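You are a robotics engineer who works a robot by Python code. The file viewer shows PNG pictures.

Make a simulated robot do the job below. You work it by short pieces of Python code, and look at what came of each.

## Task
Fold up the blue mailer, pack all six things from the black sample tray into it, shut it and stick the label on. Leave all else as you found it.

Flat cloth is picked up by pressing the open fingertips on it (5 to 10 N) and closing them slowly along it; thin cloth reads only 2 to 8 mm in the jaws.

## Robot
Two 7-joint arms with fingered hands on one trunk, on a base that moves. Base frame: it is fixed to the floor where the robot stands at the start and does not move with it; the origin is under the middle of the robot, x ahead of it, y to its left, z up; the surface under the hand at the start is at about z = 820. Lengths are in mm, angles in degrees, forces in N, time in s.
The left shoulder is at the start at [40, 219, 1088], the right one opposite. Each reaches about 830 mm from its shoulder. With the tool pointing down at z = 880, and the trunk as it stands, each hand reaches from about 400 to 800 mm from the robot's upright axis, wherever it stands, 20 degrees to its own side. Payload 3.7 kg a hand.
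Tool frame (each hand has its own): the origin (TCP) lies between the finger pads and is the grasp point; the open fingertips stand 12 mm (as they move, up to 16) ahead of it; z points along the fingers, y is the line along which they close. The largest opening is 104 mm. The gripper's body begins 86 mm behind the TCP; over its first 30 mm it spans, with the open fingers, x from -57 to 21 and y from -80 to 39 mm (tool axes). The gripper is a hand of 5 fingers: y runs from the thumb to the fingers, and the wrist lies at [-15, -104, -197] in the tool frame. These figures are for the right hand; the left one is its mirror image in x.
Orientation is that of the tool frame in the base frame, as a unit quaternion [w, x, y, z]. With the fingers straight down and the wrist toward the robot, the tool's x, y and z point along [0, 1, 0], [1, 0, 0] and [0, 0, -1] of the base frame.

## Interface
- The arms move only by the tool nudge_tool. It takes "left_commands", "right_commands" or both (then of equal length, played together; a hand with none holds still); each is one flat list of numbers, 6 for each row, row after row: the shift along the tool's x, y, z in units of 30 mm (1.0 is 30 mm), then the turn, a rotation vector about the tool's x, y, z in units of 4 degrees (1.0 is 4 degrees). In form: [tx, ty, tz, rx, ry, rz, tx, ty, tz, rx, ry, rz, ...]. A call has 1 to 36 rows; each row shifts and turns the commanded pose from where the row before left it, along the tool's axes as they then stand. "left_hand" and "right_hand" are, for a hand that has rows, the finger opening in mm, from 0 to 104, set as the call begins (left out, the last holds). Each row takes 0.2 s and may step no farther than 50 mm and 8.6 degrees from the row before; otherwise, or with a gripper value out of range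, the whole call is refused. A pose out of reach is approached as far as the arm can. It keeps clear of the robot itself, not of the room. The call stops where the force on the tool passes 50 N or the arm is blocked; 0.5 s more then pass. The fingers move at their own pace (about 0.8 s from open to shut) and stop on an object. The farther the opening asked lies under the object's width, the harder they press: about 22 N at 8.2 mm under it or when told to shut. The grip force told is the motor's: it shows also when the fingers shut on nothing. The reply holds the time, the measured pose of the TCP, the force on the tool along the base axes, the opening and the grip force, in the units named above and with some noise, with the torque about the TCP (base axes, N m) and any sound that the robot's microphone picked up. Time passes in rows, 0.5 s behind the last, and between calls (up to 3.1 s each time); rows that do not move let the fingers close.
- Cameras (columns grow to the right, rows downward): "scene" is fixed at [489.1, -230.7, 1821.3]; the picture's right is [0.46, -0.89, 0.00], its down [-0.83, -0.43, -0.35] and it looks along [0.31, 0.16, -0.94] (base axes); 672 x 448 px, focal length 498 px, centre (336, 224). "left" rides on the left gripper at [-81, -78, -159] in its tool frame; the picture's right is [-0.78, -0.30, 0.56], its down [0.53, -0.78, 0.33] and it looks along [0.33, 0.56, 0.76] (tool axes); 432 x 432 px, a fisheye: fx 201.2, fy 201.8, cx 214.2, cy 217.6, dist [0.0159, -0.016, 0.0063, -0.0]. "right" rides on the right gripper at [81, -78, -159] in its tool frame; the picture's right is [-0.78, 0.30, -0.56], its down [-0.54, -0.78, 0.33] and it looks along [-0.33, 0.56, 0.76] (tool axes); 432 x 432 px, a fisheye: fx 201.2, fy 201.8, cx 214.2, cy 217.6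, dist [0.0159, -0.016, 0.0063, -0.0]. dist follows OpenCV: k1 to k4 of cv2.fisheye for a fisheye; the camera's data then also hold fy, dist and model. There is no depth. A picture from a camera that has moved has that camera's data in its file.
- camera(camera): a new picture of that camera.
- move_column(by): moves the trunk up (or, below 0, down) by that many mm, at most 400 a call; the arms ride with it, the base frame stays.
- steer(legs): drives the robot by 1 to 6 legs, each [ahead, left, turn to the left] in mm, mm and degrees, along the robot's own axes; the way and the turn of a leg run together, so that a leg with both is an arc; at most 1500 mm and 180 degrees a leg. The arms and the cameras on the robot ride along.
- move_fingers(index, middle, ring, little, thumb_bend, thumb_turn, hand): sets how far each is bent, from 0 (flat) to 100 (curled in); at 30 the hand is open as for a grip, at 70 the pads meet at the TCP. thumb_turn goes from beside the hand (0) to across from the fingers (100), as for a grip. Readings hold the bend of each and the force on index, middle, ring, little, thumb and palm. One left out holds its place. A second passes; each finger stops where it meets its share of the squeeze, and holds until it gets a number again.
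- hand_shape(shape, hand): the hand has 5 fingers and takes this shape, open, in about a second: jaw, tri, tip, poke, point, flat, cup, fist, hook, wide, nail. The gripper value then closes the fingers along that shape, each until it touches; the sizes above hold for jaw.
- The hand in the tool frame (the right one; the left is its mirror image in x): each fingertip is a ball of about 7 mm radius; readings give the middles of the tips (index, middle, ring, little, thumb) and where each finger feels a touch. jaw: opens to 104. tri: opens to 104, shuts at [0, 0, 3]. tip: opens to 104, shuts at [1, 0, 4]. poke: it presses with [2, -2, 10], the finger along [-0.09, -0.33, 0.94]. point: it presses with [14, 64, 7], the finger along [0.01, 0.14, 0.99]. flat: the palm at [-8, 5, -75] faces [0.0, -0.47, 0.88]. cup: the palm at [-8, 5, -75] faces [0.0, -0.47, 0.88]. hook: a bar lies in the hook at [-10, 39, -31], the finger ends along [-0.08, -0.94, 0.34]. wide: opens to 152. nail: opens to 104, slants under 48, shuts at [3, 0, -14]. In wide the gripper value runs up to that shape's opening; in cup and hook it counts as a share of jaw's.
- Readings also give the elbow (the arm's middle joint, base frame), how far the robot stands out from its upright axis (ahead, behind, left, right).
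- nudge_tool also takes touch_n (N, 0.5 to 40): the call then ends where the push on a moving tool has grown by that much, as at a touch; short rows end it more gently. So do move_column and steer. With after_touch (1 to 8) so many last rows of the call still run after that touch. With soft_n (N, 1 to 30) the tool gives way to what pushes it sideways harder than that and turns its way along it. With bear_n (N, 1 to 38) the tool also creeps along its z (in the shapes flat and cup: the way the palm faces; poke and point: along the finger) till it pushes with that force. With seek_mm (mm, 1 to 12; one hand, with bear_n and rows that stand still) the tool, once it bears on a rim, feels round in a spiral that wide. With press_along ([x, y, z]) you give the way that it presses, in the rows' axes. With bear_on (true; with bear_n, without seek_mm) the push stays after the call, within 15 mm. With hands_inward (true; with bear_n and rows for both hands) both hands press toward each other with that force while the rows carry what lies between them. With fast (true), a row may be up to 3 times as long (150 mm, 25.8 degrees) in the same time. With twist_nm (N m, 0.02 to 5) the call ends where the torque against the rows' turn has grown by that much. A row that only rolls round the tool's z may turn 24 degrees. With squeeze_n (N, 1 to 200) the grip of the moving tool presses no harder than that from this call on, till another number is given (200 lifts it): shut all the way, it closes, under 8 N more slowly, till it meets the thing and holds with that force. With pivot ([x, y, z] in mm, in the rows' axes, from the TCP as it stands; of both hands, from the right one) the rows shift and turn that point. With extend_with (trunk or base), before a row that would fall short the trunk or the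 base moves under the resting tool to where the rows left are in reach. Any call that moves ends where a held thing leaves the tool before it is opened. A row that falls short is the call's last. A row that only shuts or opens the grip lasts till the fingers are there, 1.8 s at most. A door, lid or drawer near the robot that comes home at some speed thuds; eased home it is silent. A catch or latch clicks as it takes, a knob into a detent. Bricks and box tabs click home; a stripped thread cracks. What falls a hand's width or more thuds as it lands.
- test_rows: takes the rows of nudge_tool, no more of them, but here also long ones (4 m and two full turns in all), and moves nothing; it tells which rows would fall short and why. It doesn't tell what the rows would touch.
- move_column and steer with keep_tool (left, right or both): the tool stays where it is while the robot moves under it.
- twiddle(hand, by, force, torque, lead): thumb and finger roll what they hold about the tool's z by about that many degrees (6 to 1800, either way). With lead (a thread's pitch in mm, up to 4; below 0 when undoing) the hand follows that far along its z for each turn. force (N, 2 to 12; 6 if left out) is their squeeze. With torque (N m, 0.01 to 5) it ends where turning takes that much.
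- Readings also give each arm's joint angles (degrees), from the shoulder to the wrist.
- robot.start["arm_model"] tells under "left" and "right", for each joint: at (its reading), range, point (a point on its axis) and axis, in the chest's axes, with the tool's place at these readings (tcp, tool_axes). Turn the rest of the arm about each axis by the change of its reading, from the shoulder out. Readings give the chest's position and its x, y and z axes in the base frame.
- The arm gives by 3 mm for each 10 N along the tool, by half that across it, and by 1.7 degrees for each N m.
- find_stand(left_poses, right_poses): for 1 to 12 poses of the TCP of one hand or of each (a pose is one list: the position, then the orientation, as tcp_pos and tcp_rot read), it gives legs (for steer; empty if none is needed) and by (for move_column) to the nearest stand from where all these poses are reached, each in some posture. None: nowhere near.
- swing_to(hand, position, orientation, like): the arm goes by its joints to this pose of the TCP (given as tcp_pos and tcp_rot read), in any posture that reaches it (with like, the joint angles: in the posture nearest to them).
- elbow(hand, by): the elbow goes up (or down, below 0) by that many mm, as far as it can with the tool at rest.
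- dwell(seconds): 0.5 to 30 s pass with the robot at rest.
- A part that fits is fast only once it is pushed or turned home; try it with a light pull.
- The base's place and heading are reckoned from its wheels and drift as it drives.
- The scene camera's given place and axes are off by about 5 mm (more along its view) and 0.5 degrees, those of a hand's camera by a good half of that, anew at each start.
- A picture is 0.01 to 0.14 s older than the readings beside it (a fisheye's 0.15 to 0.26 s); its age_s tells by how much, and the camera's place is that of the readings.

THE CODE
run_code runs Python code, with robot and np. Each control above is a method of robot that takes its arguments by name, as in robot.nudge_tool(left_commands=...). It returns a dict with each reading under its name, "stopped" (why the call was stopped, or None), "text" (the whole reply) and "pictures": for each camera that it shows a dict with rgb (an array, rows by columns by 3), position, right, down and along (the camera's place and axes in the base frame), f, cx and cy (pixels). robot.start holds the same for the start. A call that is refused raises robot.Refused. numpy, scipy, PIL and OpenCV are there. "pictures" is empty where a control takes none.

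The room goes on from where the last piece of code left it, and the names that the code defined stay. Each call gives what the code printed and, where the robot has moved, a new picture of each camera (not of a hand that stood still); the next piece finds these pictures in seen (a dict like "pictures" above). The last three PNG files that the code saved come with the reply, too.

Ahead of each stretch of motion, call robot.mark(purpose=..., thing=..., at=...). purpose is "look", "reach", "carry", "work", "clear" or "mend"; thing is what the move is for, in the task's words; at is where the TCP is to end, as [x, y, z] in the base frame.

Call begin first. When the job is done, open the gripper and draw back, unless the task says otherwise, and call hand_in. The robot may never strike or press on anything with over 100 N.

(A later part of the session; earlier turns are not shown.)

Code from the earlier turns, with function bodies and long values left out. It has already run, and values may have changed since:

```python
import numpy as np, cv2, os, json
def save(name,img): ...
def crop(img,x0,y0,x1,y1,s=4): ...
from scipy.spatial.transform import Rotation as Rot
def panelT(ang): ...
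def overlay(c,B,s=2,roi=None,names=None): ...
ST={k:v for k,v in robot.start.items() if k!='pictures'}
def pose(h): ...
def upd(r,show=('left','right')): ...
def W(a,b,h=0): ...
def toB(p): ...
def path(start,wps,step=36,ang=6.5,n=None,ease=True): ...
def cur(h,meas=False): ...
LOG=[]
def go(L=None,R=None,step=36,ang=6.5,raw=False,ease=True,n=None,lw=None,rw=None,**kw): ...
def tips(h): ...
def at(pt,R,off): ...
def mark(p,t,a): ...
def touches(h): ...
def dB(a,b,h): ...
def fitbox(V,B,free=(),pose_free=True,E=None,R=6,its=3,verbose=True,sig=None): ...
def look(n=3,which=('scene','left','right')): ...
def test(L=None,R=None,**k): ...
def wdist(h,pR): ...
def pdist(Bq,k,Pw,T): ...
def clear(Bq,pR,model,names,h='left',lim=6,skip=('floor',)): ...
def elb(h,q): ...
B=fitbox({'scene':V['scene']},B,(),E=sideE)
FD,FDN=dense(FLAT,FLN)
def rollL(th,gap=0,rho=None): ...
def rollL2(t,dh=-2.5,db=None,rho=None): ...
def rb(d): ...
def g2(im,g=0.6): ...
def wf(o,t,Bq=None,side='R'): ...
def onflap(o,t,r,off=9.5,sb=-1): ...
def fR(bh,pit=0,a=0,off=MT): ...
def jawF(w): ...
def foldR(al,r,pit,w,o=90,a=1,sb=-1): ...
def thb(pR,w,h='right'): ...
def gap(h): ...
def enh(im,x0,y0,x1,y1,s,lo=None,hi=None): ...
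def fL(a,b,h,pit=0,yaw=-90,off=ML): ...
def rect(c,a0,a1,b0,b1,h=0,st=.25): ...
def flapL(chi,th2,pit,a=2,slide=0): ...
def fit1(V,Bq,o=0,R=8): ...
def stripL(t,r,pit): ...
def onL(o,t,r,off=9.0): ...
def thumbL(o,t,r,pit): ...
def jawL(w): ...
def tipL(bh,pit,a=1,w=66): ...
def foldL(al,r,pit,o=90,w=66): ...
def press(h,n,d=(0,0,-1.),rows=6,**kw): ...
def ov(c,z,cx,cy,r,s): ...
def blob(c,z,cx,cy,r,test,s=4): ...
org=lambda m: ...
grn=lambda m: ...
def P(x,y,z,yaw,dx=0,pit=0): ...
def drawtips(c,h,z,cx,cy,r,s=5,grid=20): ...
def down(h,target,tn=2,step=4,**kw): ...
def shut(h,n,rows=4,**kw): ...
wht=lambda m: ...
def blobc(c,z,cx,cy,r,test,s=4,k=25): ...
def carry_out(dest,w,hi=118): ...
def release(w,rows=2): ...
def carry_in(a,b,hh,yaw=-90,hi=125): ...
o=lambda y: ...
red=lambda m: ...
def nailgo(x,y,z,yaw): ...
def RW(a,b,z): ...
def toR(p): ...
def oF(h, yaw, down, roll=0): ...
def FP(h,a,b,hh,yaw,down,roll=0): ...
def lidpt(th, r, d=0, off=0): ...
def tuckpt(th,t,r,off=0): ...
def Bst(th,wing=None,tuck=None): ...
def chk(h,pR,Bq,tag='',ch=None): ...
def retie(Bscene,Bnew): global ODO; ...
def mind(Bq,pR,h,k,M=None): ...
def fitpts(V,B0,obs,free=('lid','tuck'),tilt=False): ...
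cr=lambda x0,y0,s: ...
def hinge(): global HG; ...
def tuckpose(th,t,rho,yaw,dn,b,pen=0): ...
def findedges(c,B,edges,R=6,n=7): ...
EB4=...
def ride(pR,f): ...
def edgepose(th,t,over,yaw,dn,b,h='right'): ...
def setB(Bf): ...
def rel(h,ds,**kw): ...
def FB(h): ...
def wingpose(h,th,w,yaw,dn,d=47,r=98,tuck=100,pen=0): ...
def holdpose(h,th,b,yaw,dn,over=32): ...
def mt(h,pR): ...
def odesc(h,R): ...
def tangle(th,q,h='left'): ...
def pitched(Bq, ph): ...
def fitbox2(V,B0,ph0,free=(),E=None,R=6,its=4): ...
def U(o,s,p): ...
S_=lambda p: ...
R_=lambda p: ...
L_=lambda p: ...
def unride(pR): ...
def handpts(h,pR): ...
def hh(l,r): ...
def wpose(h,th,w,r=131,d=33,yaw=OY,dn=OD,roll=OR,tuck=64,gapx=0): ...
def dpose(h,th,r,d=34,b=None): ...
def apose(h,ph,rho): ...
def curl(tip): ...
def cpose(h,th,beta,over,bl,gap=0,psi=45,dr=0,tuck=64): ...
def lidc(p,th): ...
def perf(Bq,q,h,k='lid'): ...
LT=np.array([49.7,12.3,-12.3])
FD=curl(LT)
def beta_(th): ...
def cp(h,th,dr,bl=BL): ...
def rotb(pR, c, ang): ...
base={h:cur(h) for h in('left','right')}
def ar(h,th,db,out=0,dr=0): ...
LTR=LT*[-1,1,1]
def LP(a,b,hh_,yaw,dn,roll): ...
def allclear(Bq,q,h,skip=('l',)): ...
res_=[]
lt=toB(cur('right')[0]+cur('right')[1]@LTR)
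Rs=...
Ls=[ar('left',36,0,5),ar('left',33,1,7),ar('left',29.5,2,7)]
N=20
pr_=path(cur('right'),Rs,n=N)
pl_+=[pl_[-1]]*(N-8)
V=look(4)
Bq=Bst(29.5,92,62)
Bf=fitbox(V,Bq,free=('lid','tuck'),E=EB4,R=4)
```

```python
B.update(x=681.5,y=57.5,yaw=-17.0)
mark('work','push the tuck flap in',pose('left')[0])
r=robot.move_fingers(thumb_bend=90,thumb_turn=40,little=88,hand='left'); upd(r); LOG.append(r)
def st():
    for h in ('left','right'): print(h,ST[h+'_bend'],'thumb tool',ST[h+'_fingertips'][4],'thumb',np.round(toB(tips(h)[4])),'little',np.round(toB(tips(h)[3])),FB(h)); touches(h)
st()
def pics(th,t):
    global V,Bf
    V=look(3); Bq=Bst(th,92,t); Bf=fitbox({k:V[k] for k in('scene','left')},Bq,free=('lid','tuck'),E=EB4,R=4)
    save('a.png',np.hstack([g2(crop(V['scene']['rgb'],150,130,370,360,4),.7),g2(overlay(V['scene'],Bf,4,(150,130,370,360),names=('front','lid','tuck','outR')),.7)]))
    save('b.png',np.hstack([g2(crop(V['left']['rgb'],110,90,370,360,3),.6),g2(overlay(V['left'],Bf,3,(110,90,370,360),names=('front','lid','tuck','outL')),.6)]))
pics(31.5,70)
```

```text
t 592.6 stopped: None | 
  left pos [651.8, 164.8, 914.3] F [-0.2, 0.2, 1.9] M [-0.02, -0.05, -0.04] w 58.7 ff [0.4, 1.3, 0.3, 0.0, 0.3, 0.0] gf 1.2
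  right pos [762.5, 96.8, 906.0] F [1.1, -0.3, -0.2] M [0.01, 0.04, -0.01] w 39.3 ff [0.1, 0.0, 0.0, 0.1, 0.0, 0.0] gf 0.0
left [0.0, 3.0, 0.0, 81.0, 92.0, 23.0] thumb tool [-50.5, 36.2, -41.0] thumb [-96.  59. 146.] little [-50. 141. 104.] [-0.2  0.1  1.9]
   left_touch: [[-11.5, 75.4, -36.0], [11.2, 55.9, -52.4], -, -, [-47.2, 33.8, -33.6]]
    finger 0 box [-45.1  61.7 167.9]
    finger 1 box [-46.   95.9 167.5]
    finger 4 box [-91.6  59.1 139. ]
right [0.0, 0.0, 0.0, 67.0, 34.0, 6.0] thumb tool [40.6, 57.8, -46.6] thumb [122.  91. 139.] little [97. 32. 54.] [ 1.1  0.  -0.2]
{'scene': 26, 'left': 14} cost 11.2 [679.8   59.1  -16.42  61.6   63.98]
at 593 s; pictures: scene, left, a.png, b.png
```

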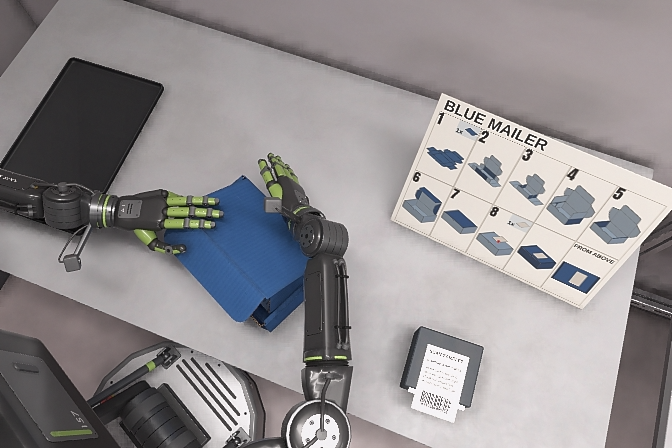

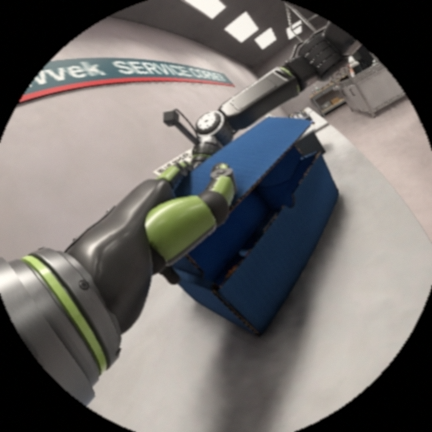

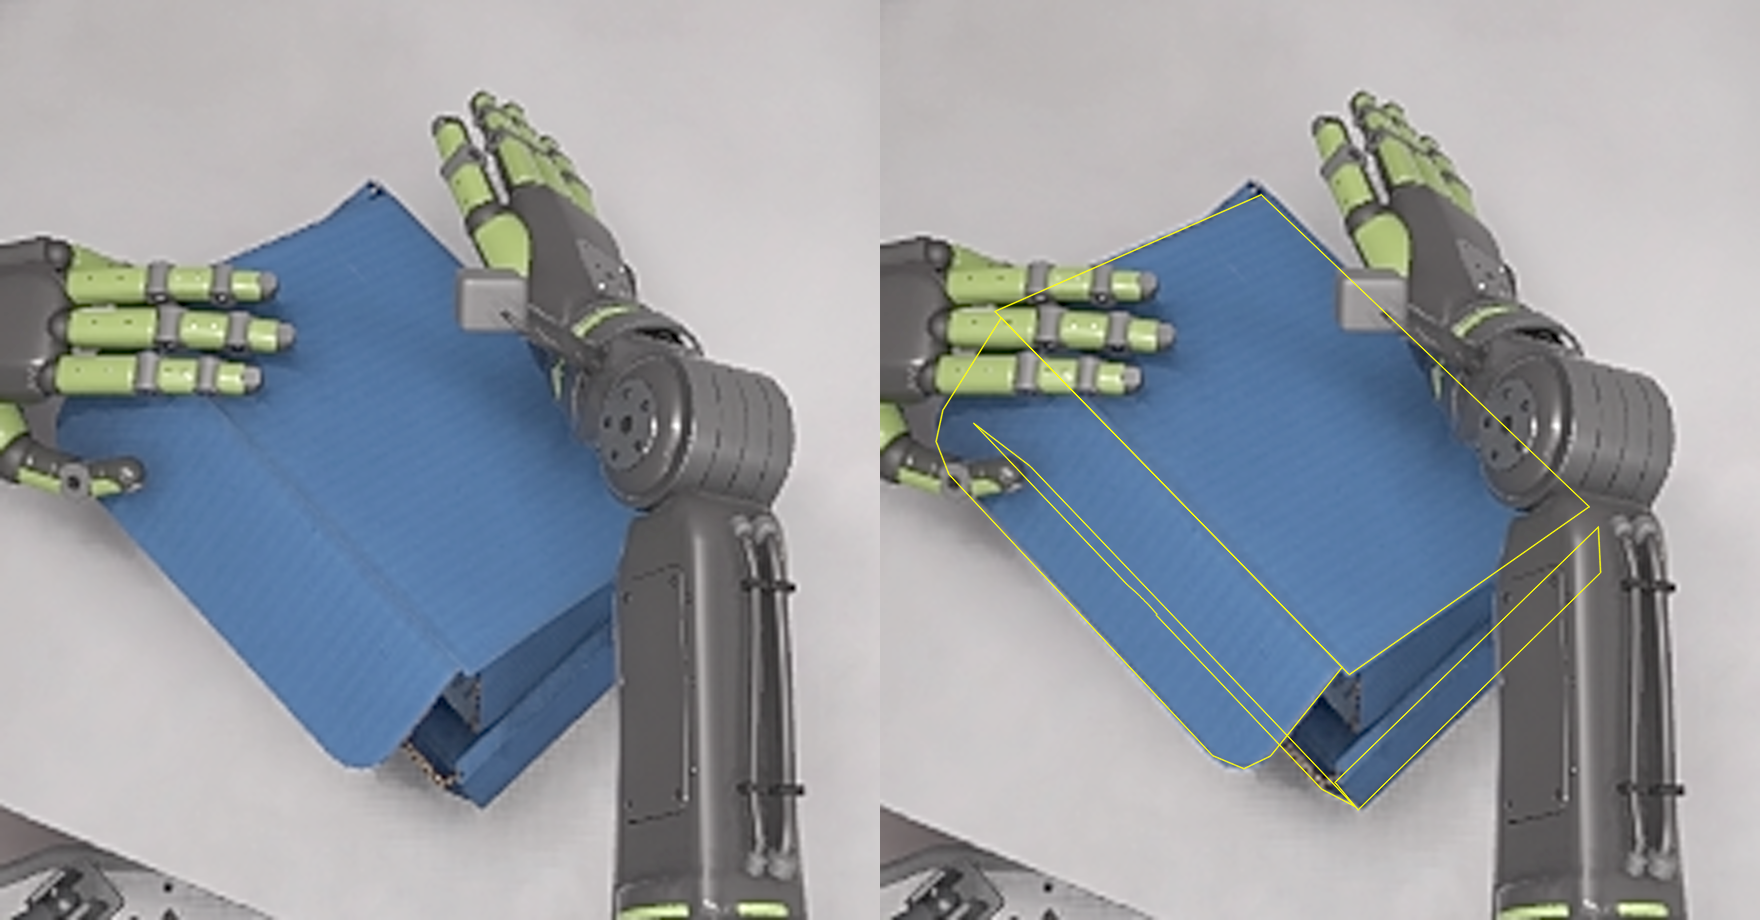

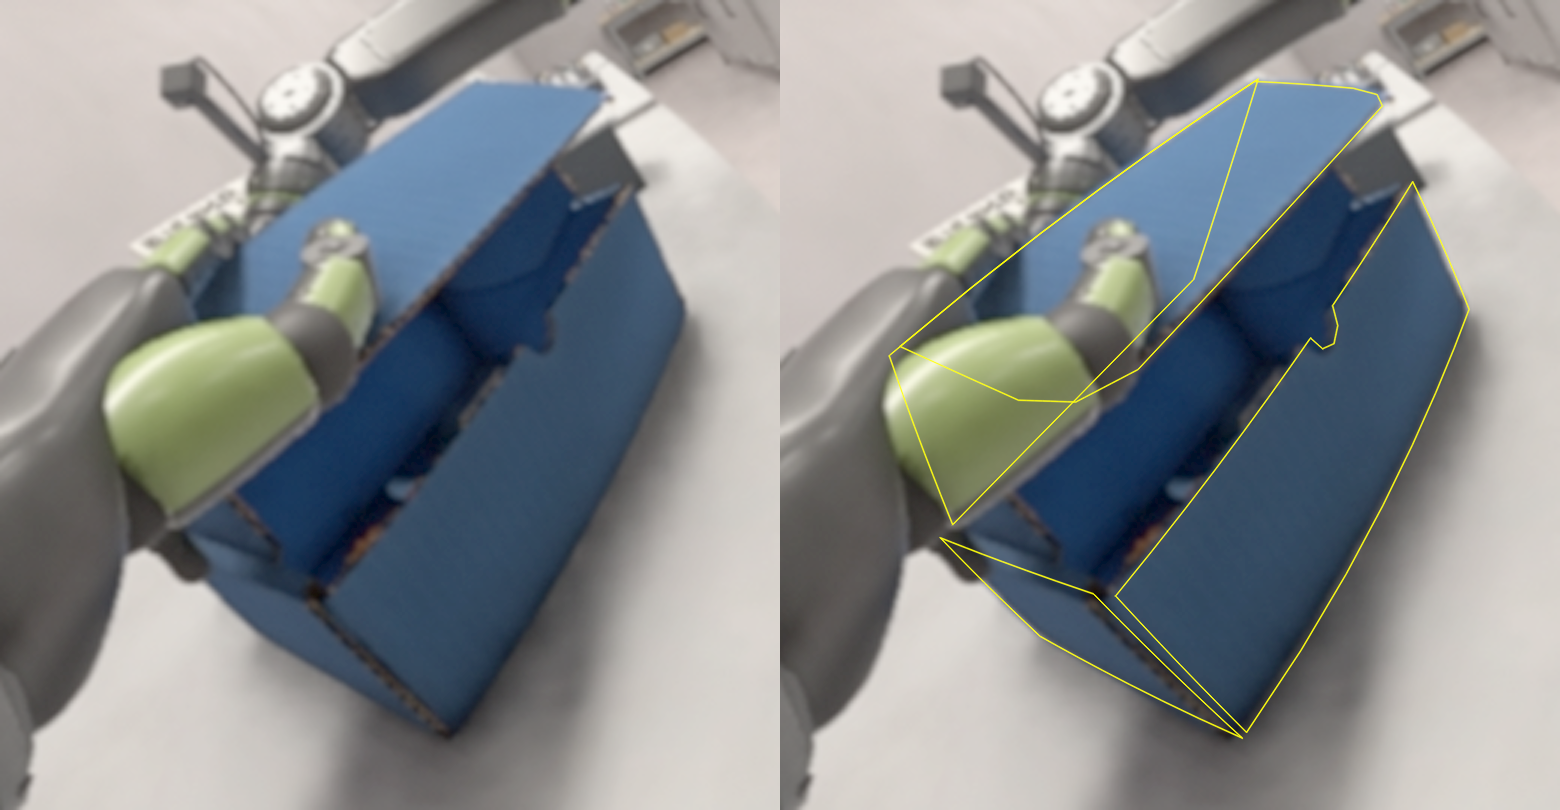

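```python
r=robot.move_fingers(thumb_bend=92,thumb_turn=60,hand='left'); upd(r); LOG.append(r)
st(); pics(31.5,80)
```

```text
t 593.9 stopped: None | 
  left pos [651.6, 164.9, 914.4] F [-1.2, 1.1, 1.0] M [-0.04, -0.02, -0.04] w 59.5 ff [0.1, 0.5, 0.2, 0.1, 1.2, 0.0] gf 1.1
  right pos [762.5, 96.9, 906.0] F [-0.2, 0.1, -0.8] M [0.0, 0.0, 0.03] w 39.3 ff [0.0, 0.0, 0.0, 0.1, 0.0, 0.1] gf 0.3
left [0.0, 3.0, 0.0, 86.0, 91.0, 30.0] thumb tool [-44.1, 31.8, -37.6] thumb [-92.  64. 141.] little [-59. 149. 112.] [-1.5  0.7  1. ]
   left_touch: [-, [10.9, 56.0, -52.8], -, -, [-41.3, 30.4, -31.3]]
    finger 1 box [-46.6  95.8 168. ]
    finger 4 box [-88.4  63.9 135.1]
right [0.0, 0.0, 0.0, 67.0, 34.0, 6.0] thumb tool [40.6, 57.8, -46.6] thumb [122.  91. 139.] little [97. 33. 54.] [-0.2  0.  -0.8]
{'scene': 20, 'left': 13} cost 7.9 [679.92  58.33 -15.9   61.27  67.9 ]
at 594 s; pictures: scene, a.png, b.png
```

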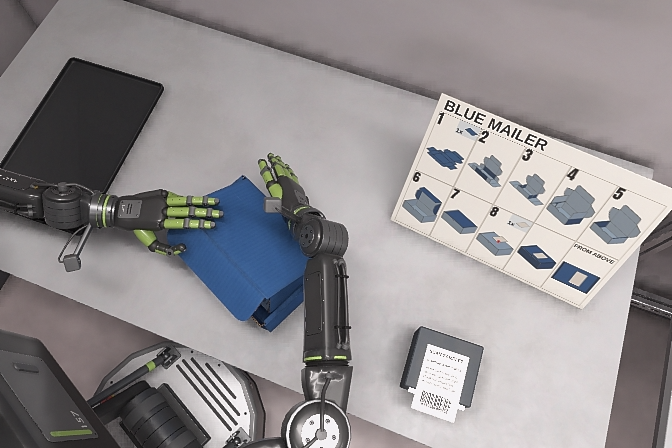

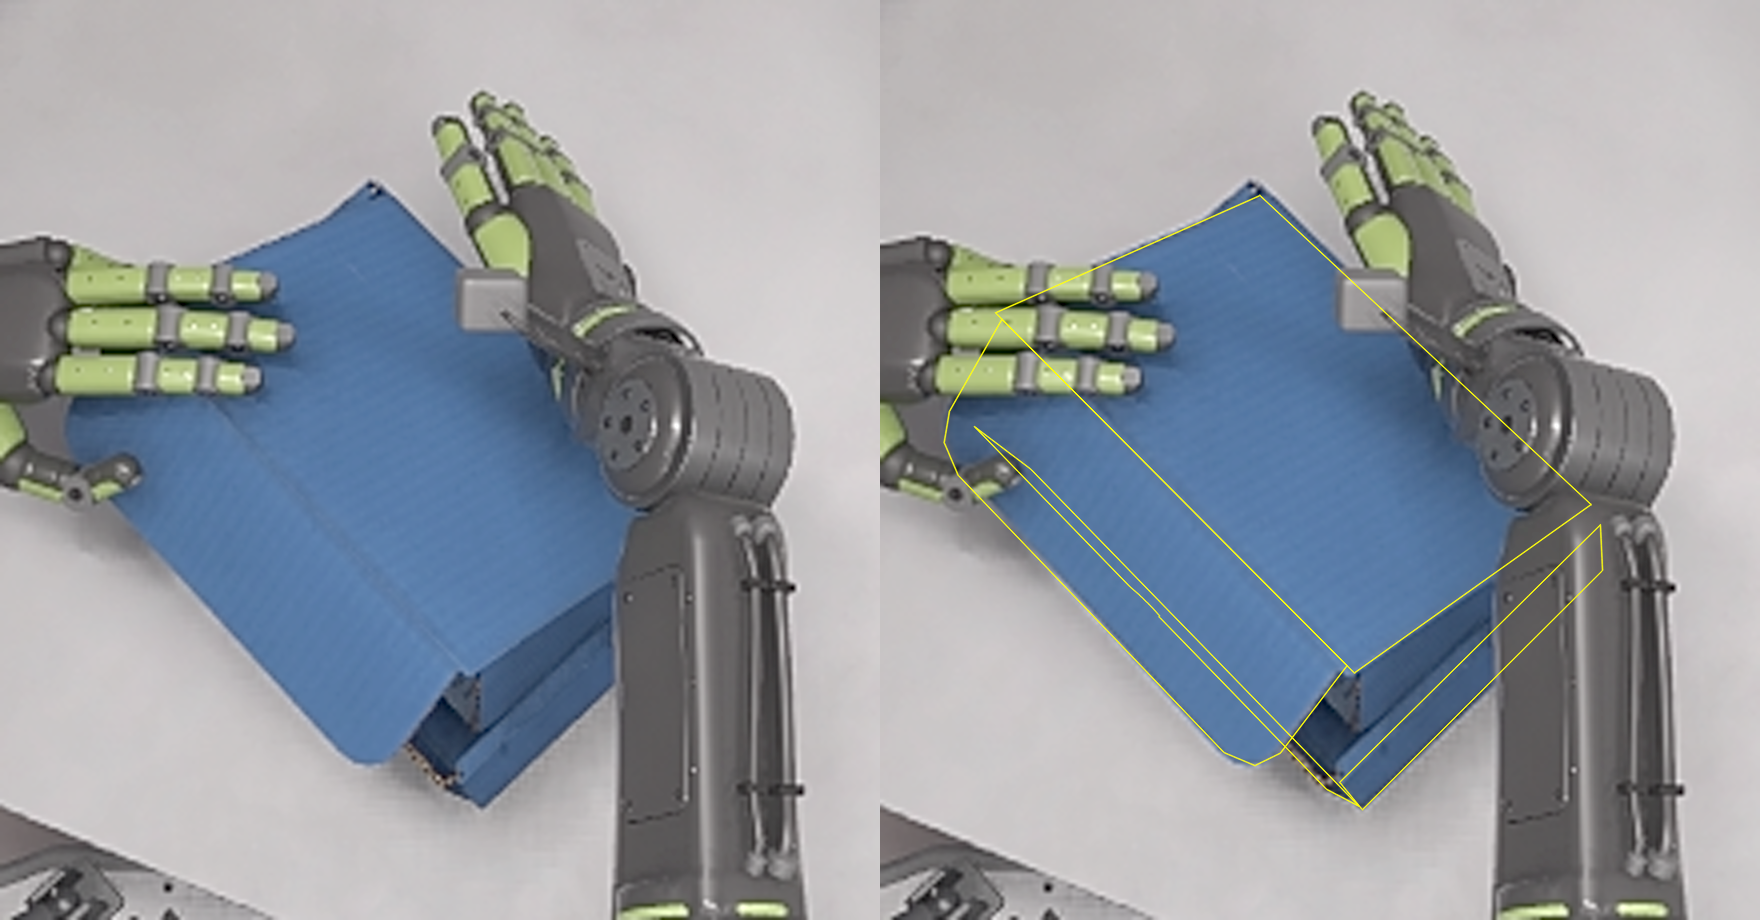

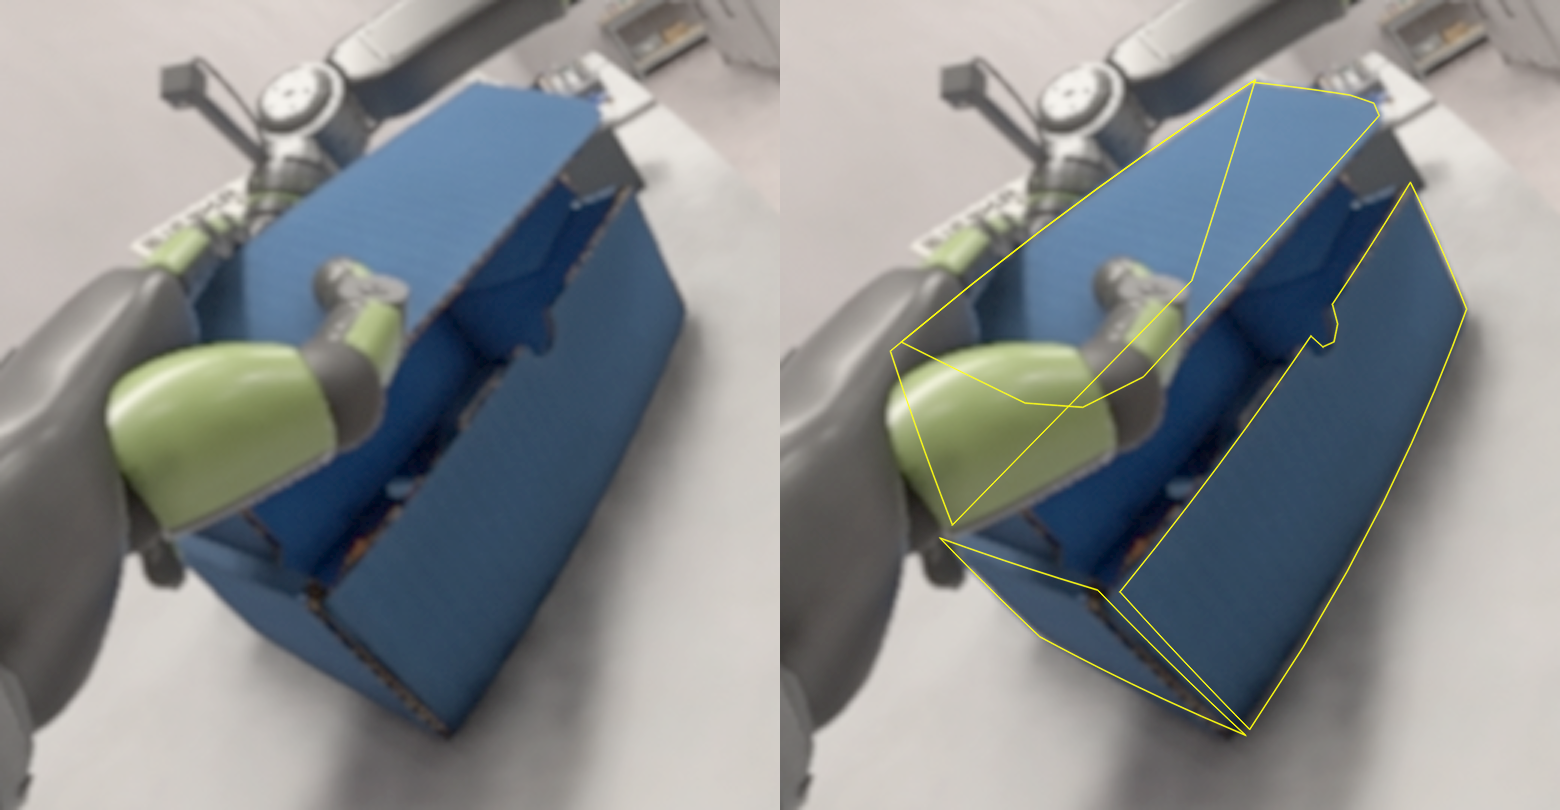

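```python
r=robot.dwell(seconds=2); upd(r); LOG.append(r)
st(); pics(31.5,80)
```

```text
t 596.1 stopped: None | 
  left pos [651.8, 164.8, 914.2] F [-0.8, 0.3, 1.6] M [0.0, -0.09, -0.01] w 56.8 ff [0.2, 0.9, 0.1, 0.0, 0.5, 0.1] gf 0.3
  right pos [762.5, 96.7, 906.0] F [0.1, -0.2, -0.2] M [-0.01, 0.0, -0.03] w 39.3 ff [0.1, 0.0, 0.0, 0.1, 0.0, 0.1] gf 0.2
left [0.0, 3.0, 0.0, 88.0, 95.0, 29.0] thumb tool [-39.9, 33.5, -42.8] thumb [-91.  69. 146.] little [-61. 151. 115.] [-0.9  0.1  1.6]
   left_touch: [-, [10.7, 57.0, -51.5], -, -, [-37.0, 31.2, -34.8]]
    finger 1 box [-45.3  94.5 167.5]
    finger 4 box [-86.1  68.1 138.1]
right [0.0, 0.0, 0.0, 67.0, 34.0, 6.0] thumb tool [40.6, 57.8, -46.6] thumb [122.  90. 139.] little [97. 32. 54.] [ 0.2 -0.2 -0.2]
{'scene': 23, 'left': 15} cost 13.0 [680.59  58.2  -15.74  61.54  65.63]
at 596 s; pictures: scene, a.png, b.png
```

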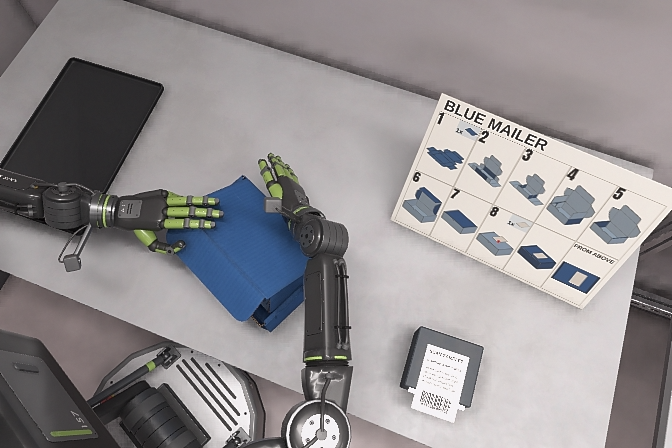

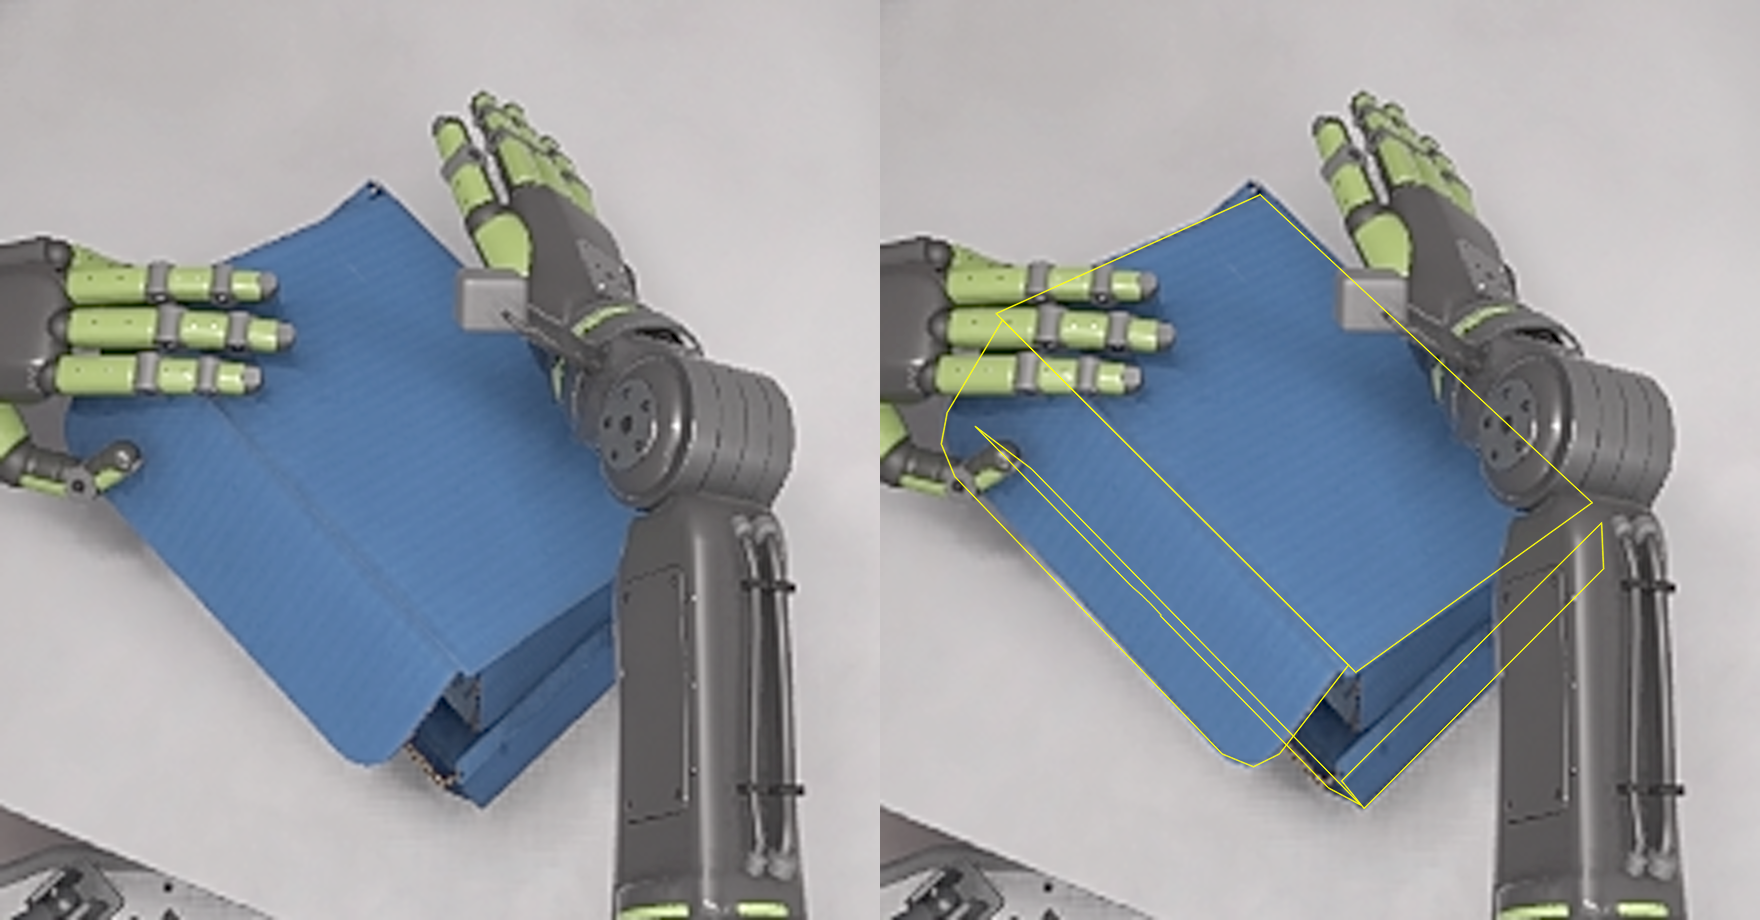

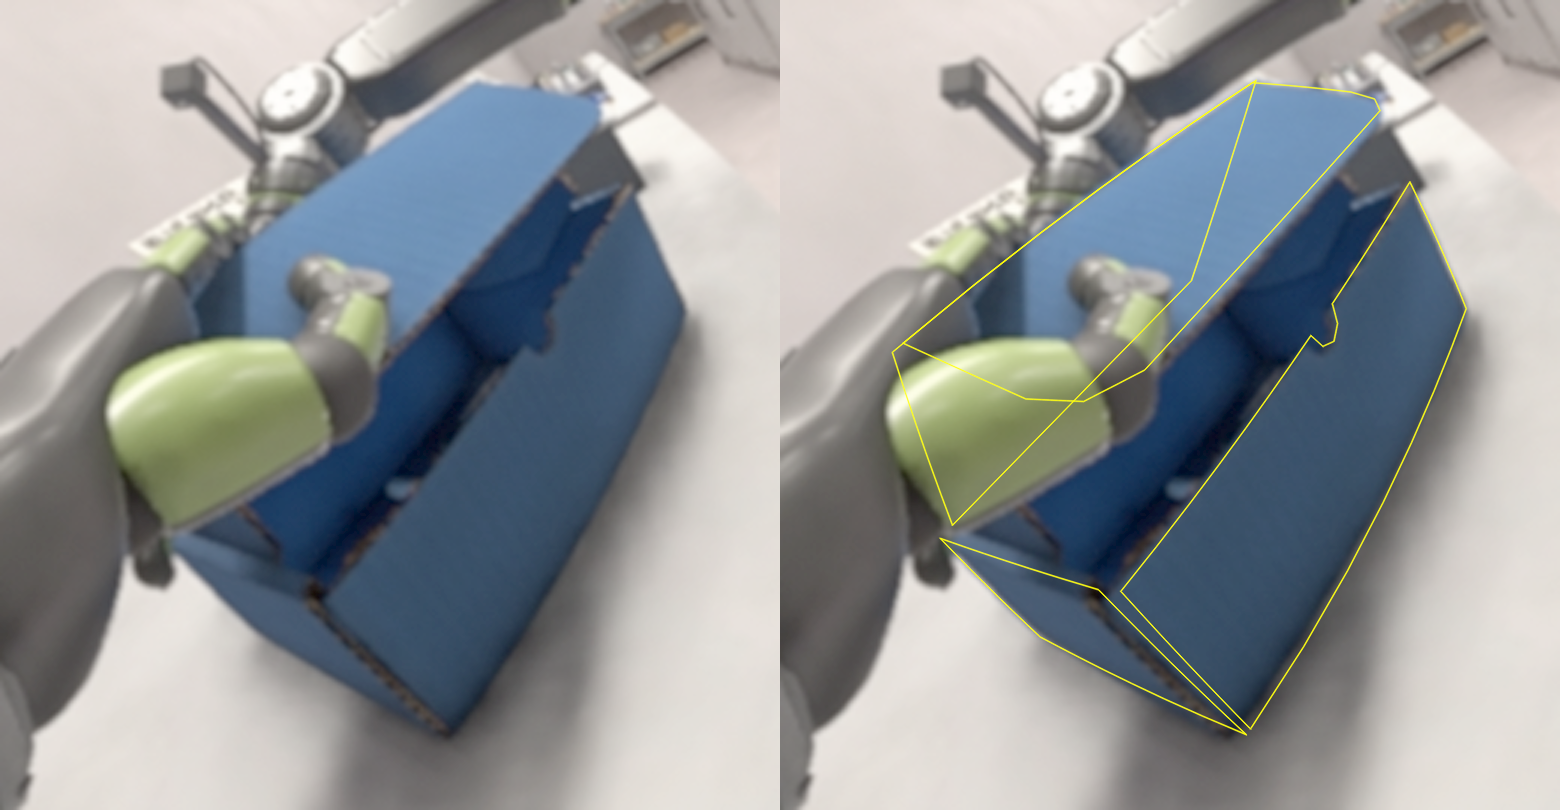

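```python
r=robot.move_fingers(thumb_bend=86,thumb_turn=88,hand='left'); upd(r); LOG.append(r)
st(); pics(31.5,78)
```

```text
t 597.4 stopped: None | 
  left pos [650.1, 165.0, 915.1] F [-2.5, 0.3, 1.9] M [0.06, -0.17, -0.2] w 75.5 ff [1.1, 3.1, 1.9, 0.0, 6.9, 0.1] gf 6.4
  right pos [762.7, 96.6, 906.2] F [1.2, 0.4, -0.5] M [-0.01, -0.03, 0.05] w 39.3 ff [0.0, 0.0, 0.0, 1.0, 0.0, 0.0] gf 0.5
left [0.0, 3.0, 0.0, 88.0, 85.0, 32.0] thumb tool [-56.9, 17.3, -26.6] thumb [-106.   58.  124.] little [-62. 151. 116.] [-2.5 -0.4  1.9]
   left_touch: [[-11.5, 78.1, -34.3], [10.7, 60.1, -49.3], [25.9, 47.2, -60.6], -, [-56.9, 19.9, -17.5]]
    finger 0 box [-44.9  58.7 169.1]
    finger 1 box [-44.6  91.  168.8]
    finger 2 box [-45.  113.9 168.9]
    finger 4 box [-100.7   52.3  118.4]
right [0.0, 0.0, 0.0, 66.0, 34.0, 6.0] thumb tool [40.6, 57.8, -46.6] thumb [123.  90. 139.] little [98. 32. 53.] [ 1.   0.7 -0.5]
   right_touch: [-, -, -, [-47.9, 9.4, -9.2], -]
    finger 3 box [93.8 33.4 52.6]
{'scene': 21, 'left': 18} cost 11.5 [680.39  56.26 -15.57  60.61  74.32]
at 597 s; pictures: scene, left, a.png, b.png
```

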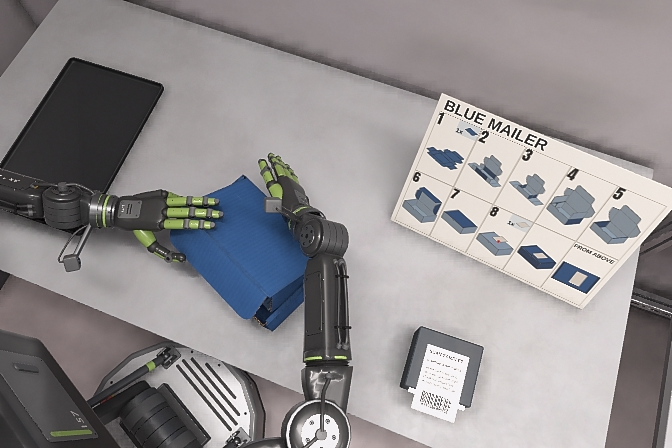

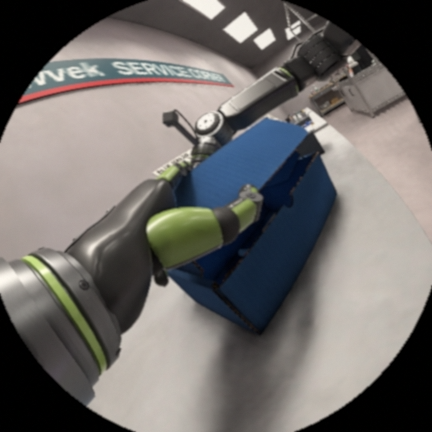

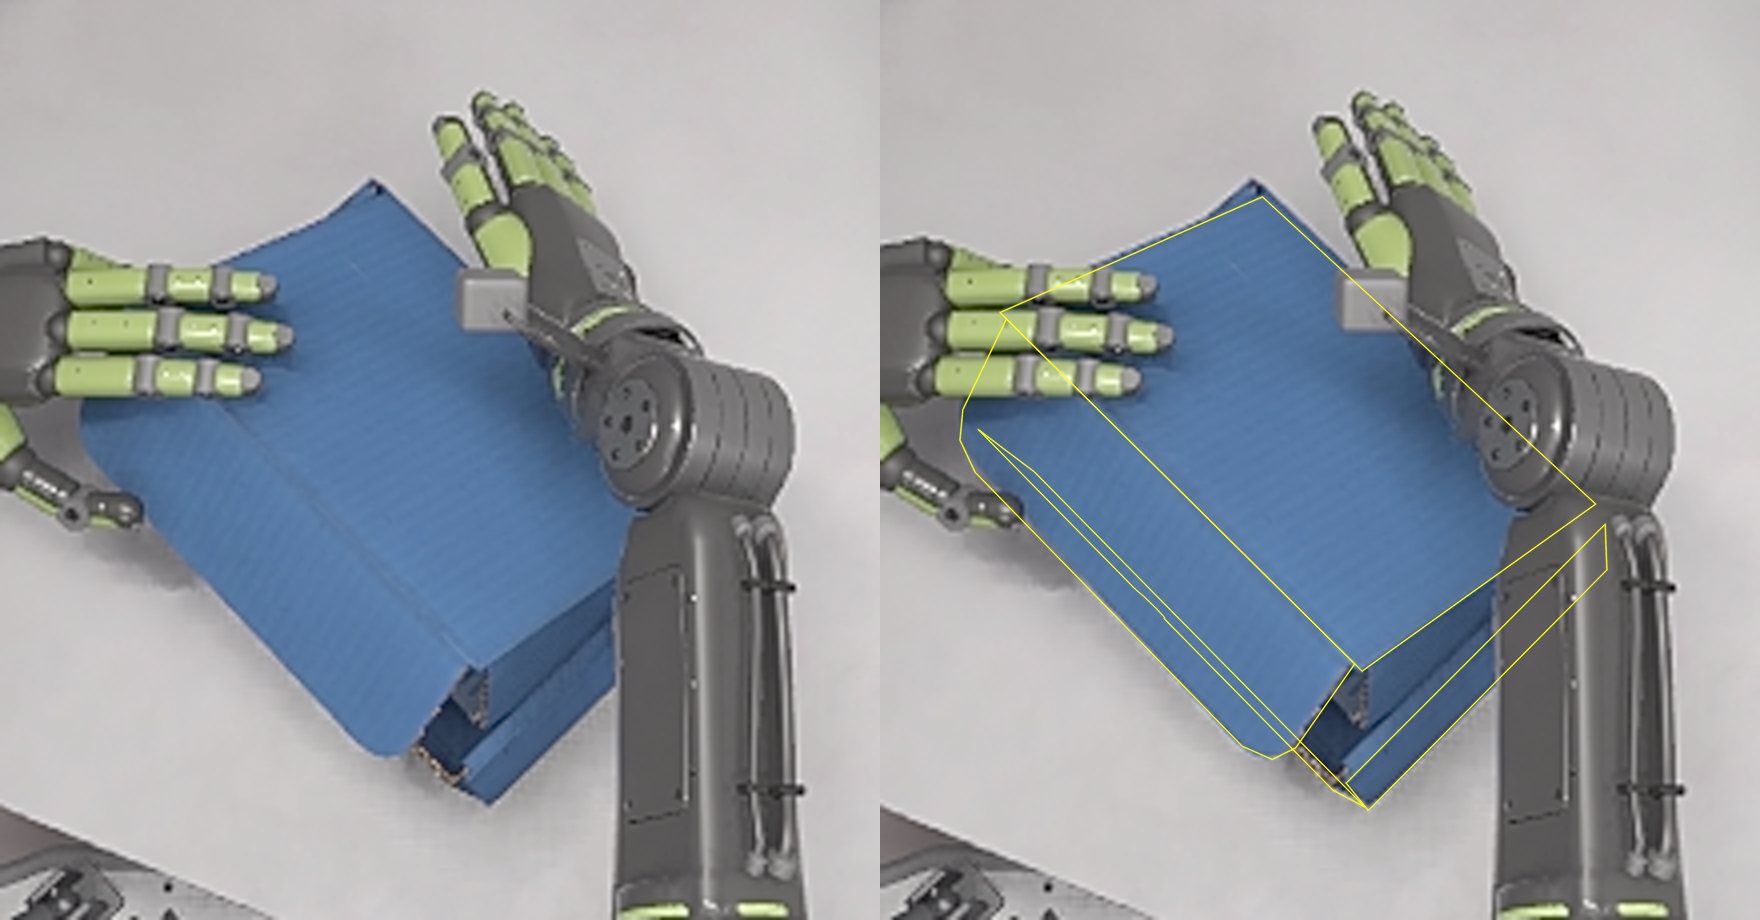

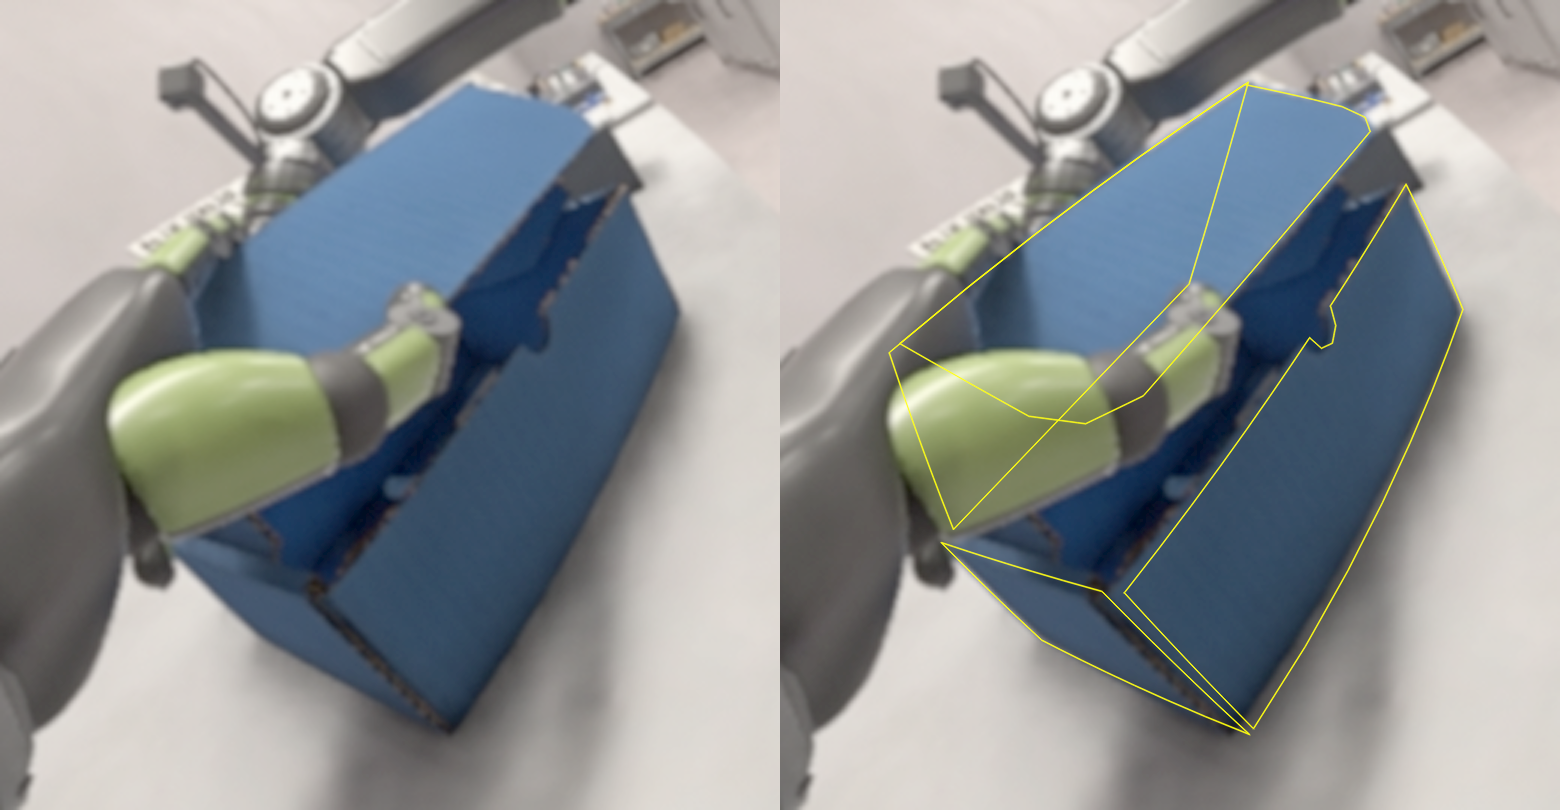

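```python
B.update(x=682.0,y=56.5,yaw=-16.3)
TH0=32.0; base['left']=cur('left')
def lp(th,db,da=0,out=0):
    q=ar('left',th,db,out); return (q[0]+dB(da,0,0),q[1])
TT=np.array(ST['left_fingertips'][4])
for a in [(32,0,0),(31.5,-5,0),(31,-9,2),(30,-12,10),(29,-12,20)]:
    q=lp(*a); print(a,'thumb',np.round(toB(q[0]+q[1]@TT)),'mid',mt('left',q),'crease',np.round(lidpt(a[0],162.5)),wdist('left',q),'cam',np.round(toB(q[0]+q[1]@[-81,-78,-159])),'little',np.round(toB(q[0]+q[1]@np.array(ST['left_fingertips'][3]))))
Lq=[lp(31.5,-5,0),lp(31,-9,2)]
mark('work','push the tuck flap in',Lq[-1][0])
r=go(L=Lq,n=4)
st(); pics(31,85)
```

```text
(32, 0, 0) thumb [-106.   61.  123.] mid [ -9.  54. 175.] crease [-50. 166.] (261, [-190.0, 259.0, 172.0]) cam [-231.  162.  161.] little [-62. 153. 115.]
(31.5, -5, 0) thumb [-103.   61.  116.] mid [-10.  54. 178.] crease [-51. 165.] (267, [-191.0, 259.0, 158.0]) cam [-230.  162.  142.] little [-57. 153. 113.]
(31, -9, 2) thumb [-97.  61. 111.] mid [-10.  54. 180.] crease [-51. 164.] (274, [-188.0, 259.0, 146.0]) cam [-227.  162.  127.] little [-52. 153. 111.]
(30, -12, 10) thumb [-87.  61. 105.] mid [ -5.  54. 180.] crease [-53. 161.] (287, [-180.0, 259.0, 133.0]) cam [-217.  162.  112.] little [-42. 153. 109.]
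(29, -12, 20) thumb [-77.  61. 102.] mid [  3.  54. 178.] crease [-54. 159.] (297, [-171.0, 259.0, 129.0]) cam [-208.  162.  107.] little [-32. 153. 106.]
t 598.7 stopped: None | left joints allow a turn about the tool's z of: [250.0, -30.0]
  left pos [662.4, 162.4, 913.1] F [-3.1, 1.3, 2.7] M [0.04, -0.19, -0.17] w 74.5 ff [1.0, 3.2, 2.9, 0.1, 6.5, 0.1] gf 6.8
   left rows 4 box [-48.5  96.1  90.2] err [-0.7  0.5  2.6] 0.5
left [0.0, 4.0, 0.0, 88.0, 86.0, 31.0] thumb tool [-56.0, 18.9, -26.9] thumb [-97.  61. 115.] little [-52. 153. 114.] [-3.3  0.4  2.7]
   left_touch: [[-10.3, 80.2, -32.6], [11.7, 60.6, -48.3], [26.2, 48.3, -60.1], -, [-56.7, 19.5, -18.1]]
    finger 0 box [-43.6  60.  169.4]
    finger 1 box [-43.9  93.4 168.4]
    finger 2 box [-44.7 115.8 169.1]
    finger 4 box [-92.7  56.  109.2]
right [0.0, 0.0, 0.0, 67.0, 34.0, 6.0] thumb tool [40.6, 57.8, -46.6] thumb [123.  89. 139.] little [99. 30. 53.] [ 1.4  1.2 -0.6]
   right_touch: [-, -, -, [-49.8, 7.6, -10.5], -]
    finger 3 box [93.7 29.3 52. ]
{'scene': 27, 'left': 20} cost 18.5 [680.4   56.96 -15.7   60.83  84.46]
at 599 s; pictures: scene, left, a.png, b.png
```

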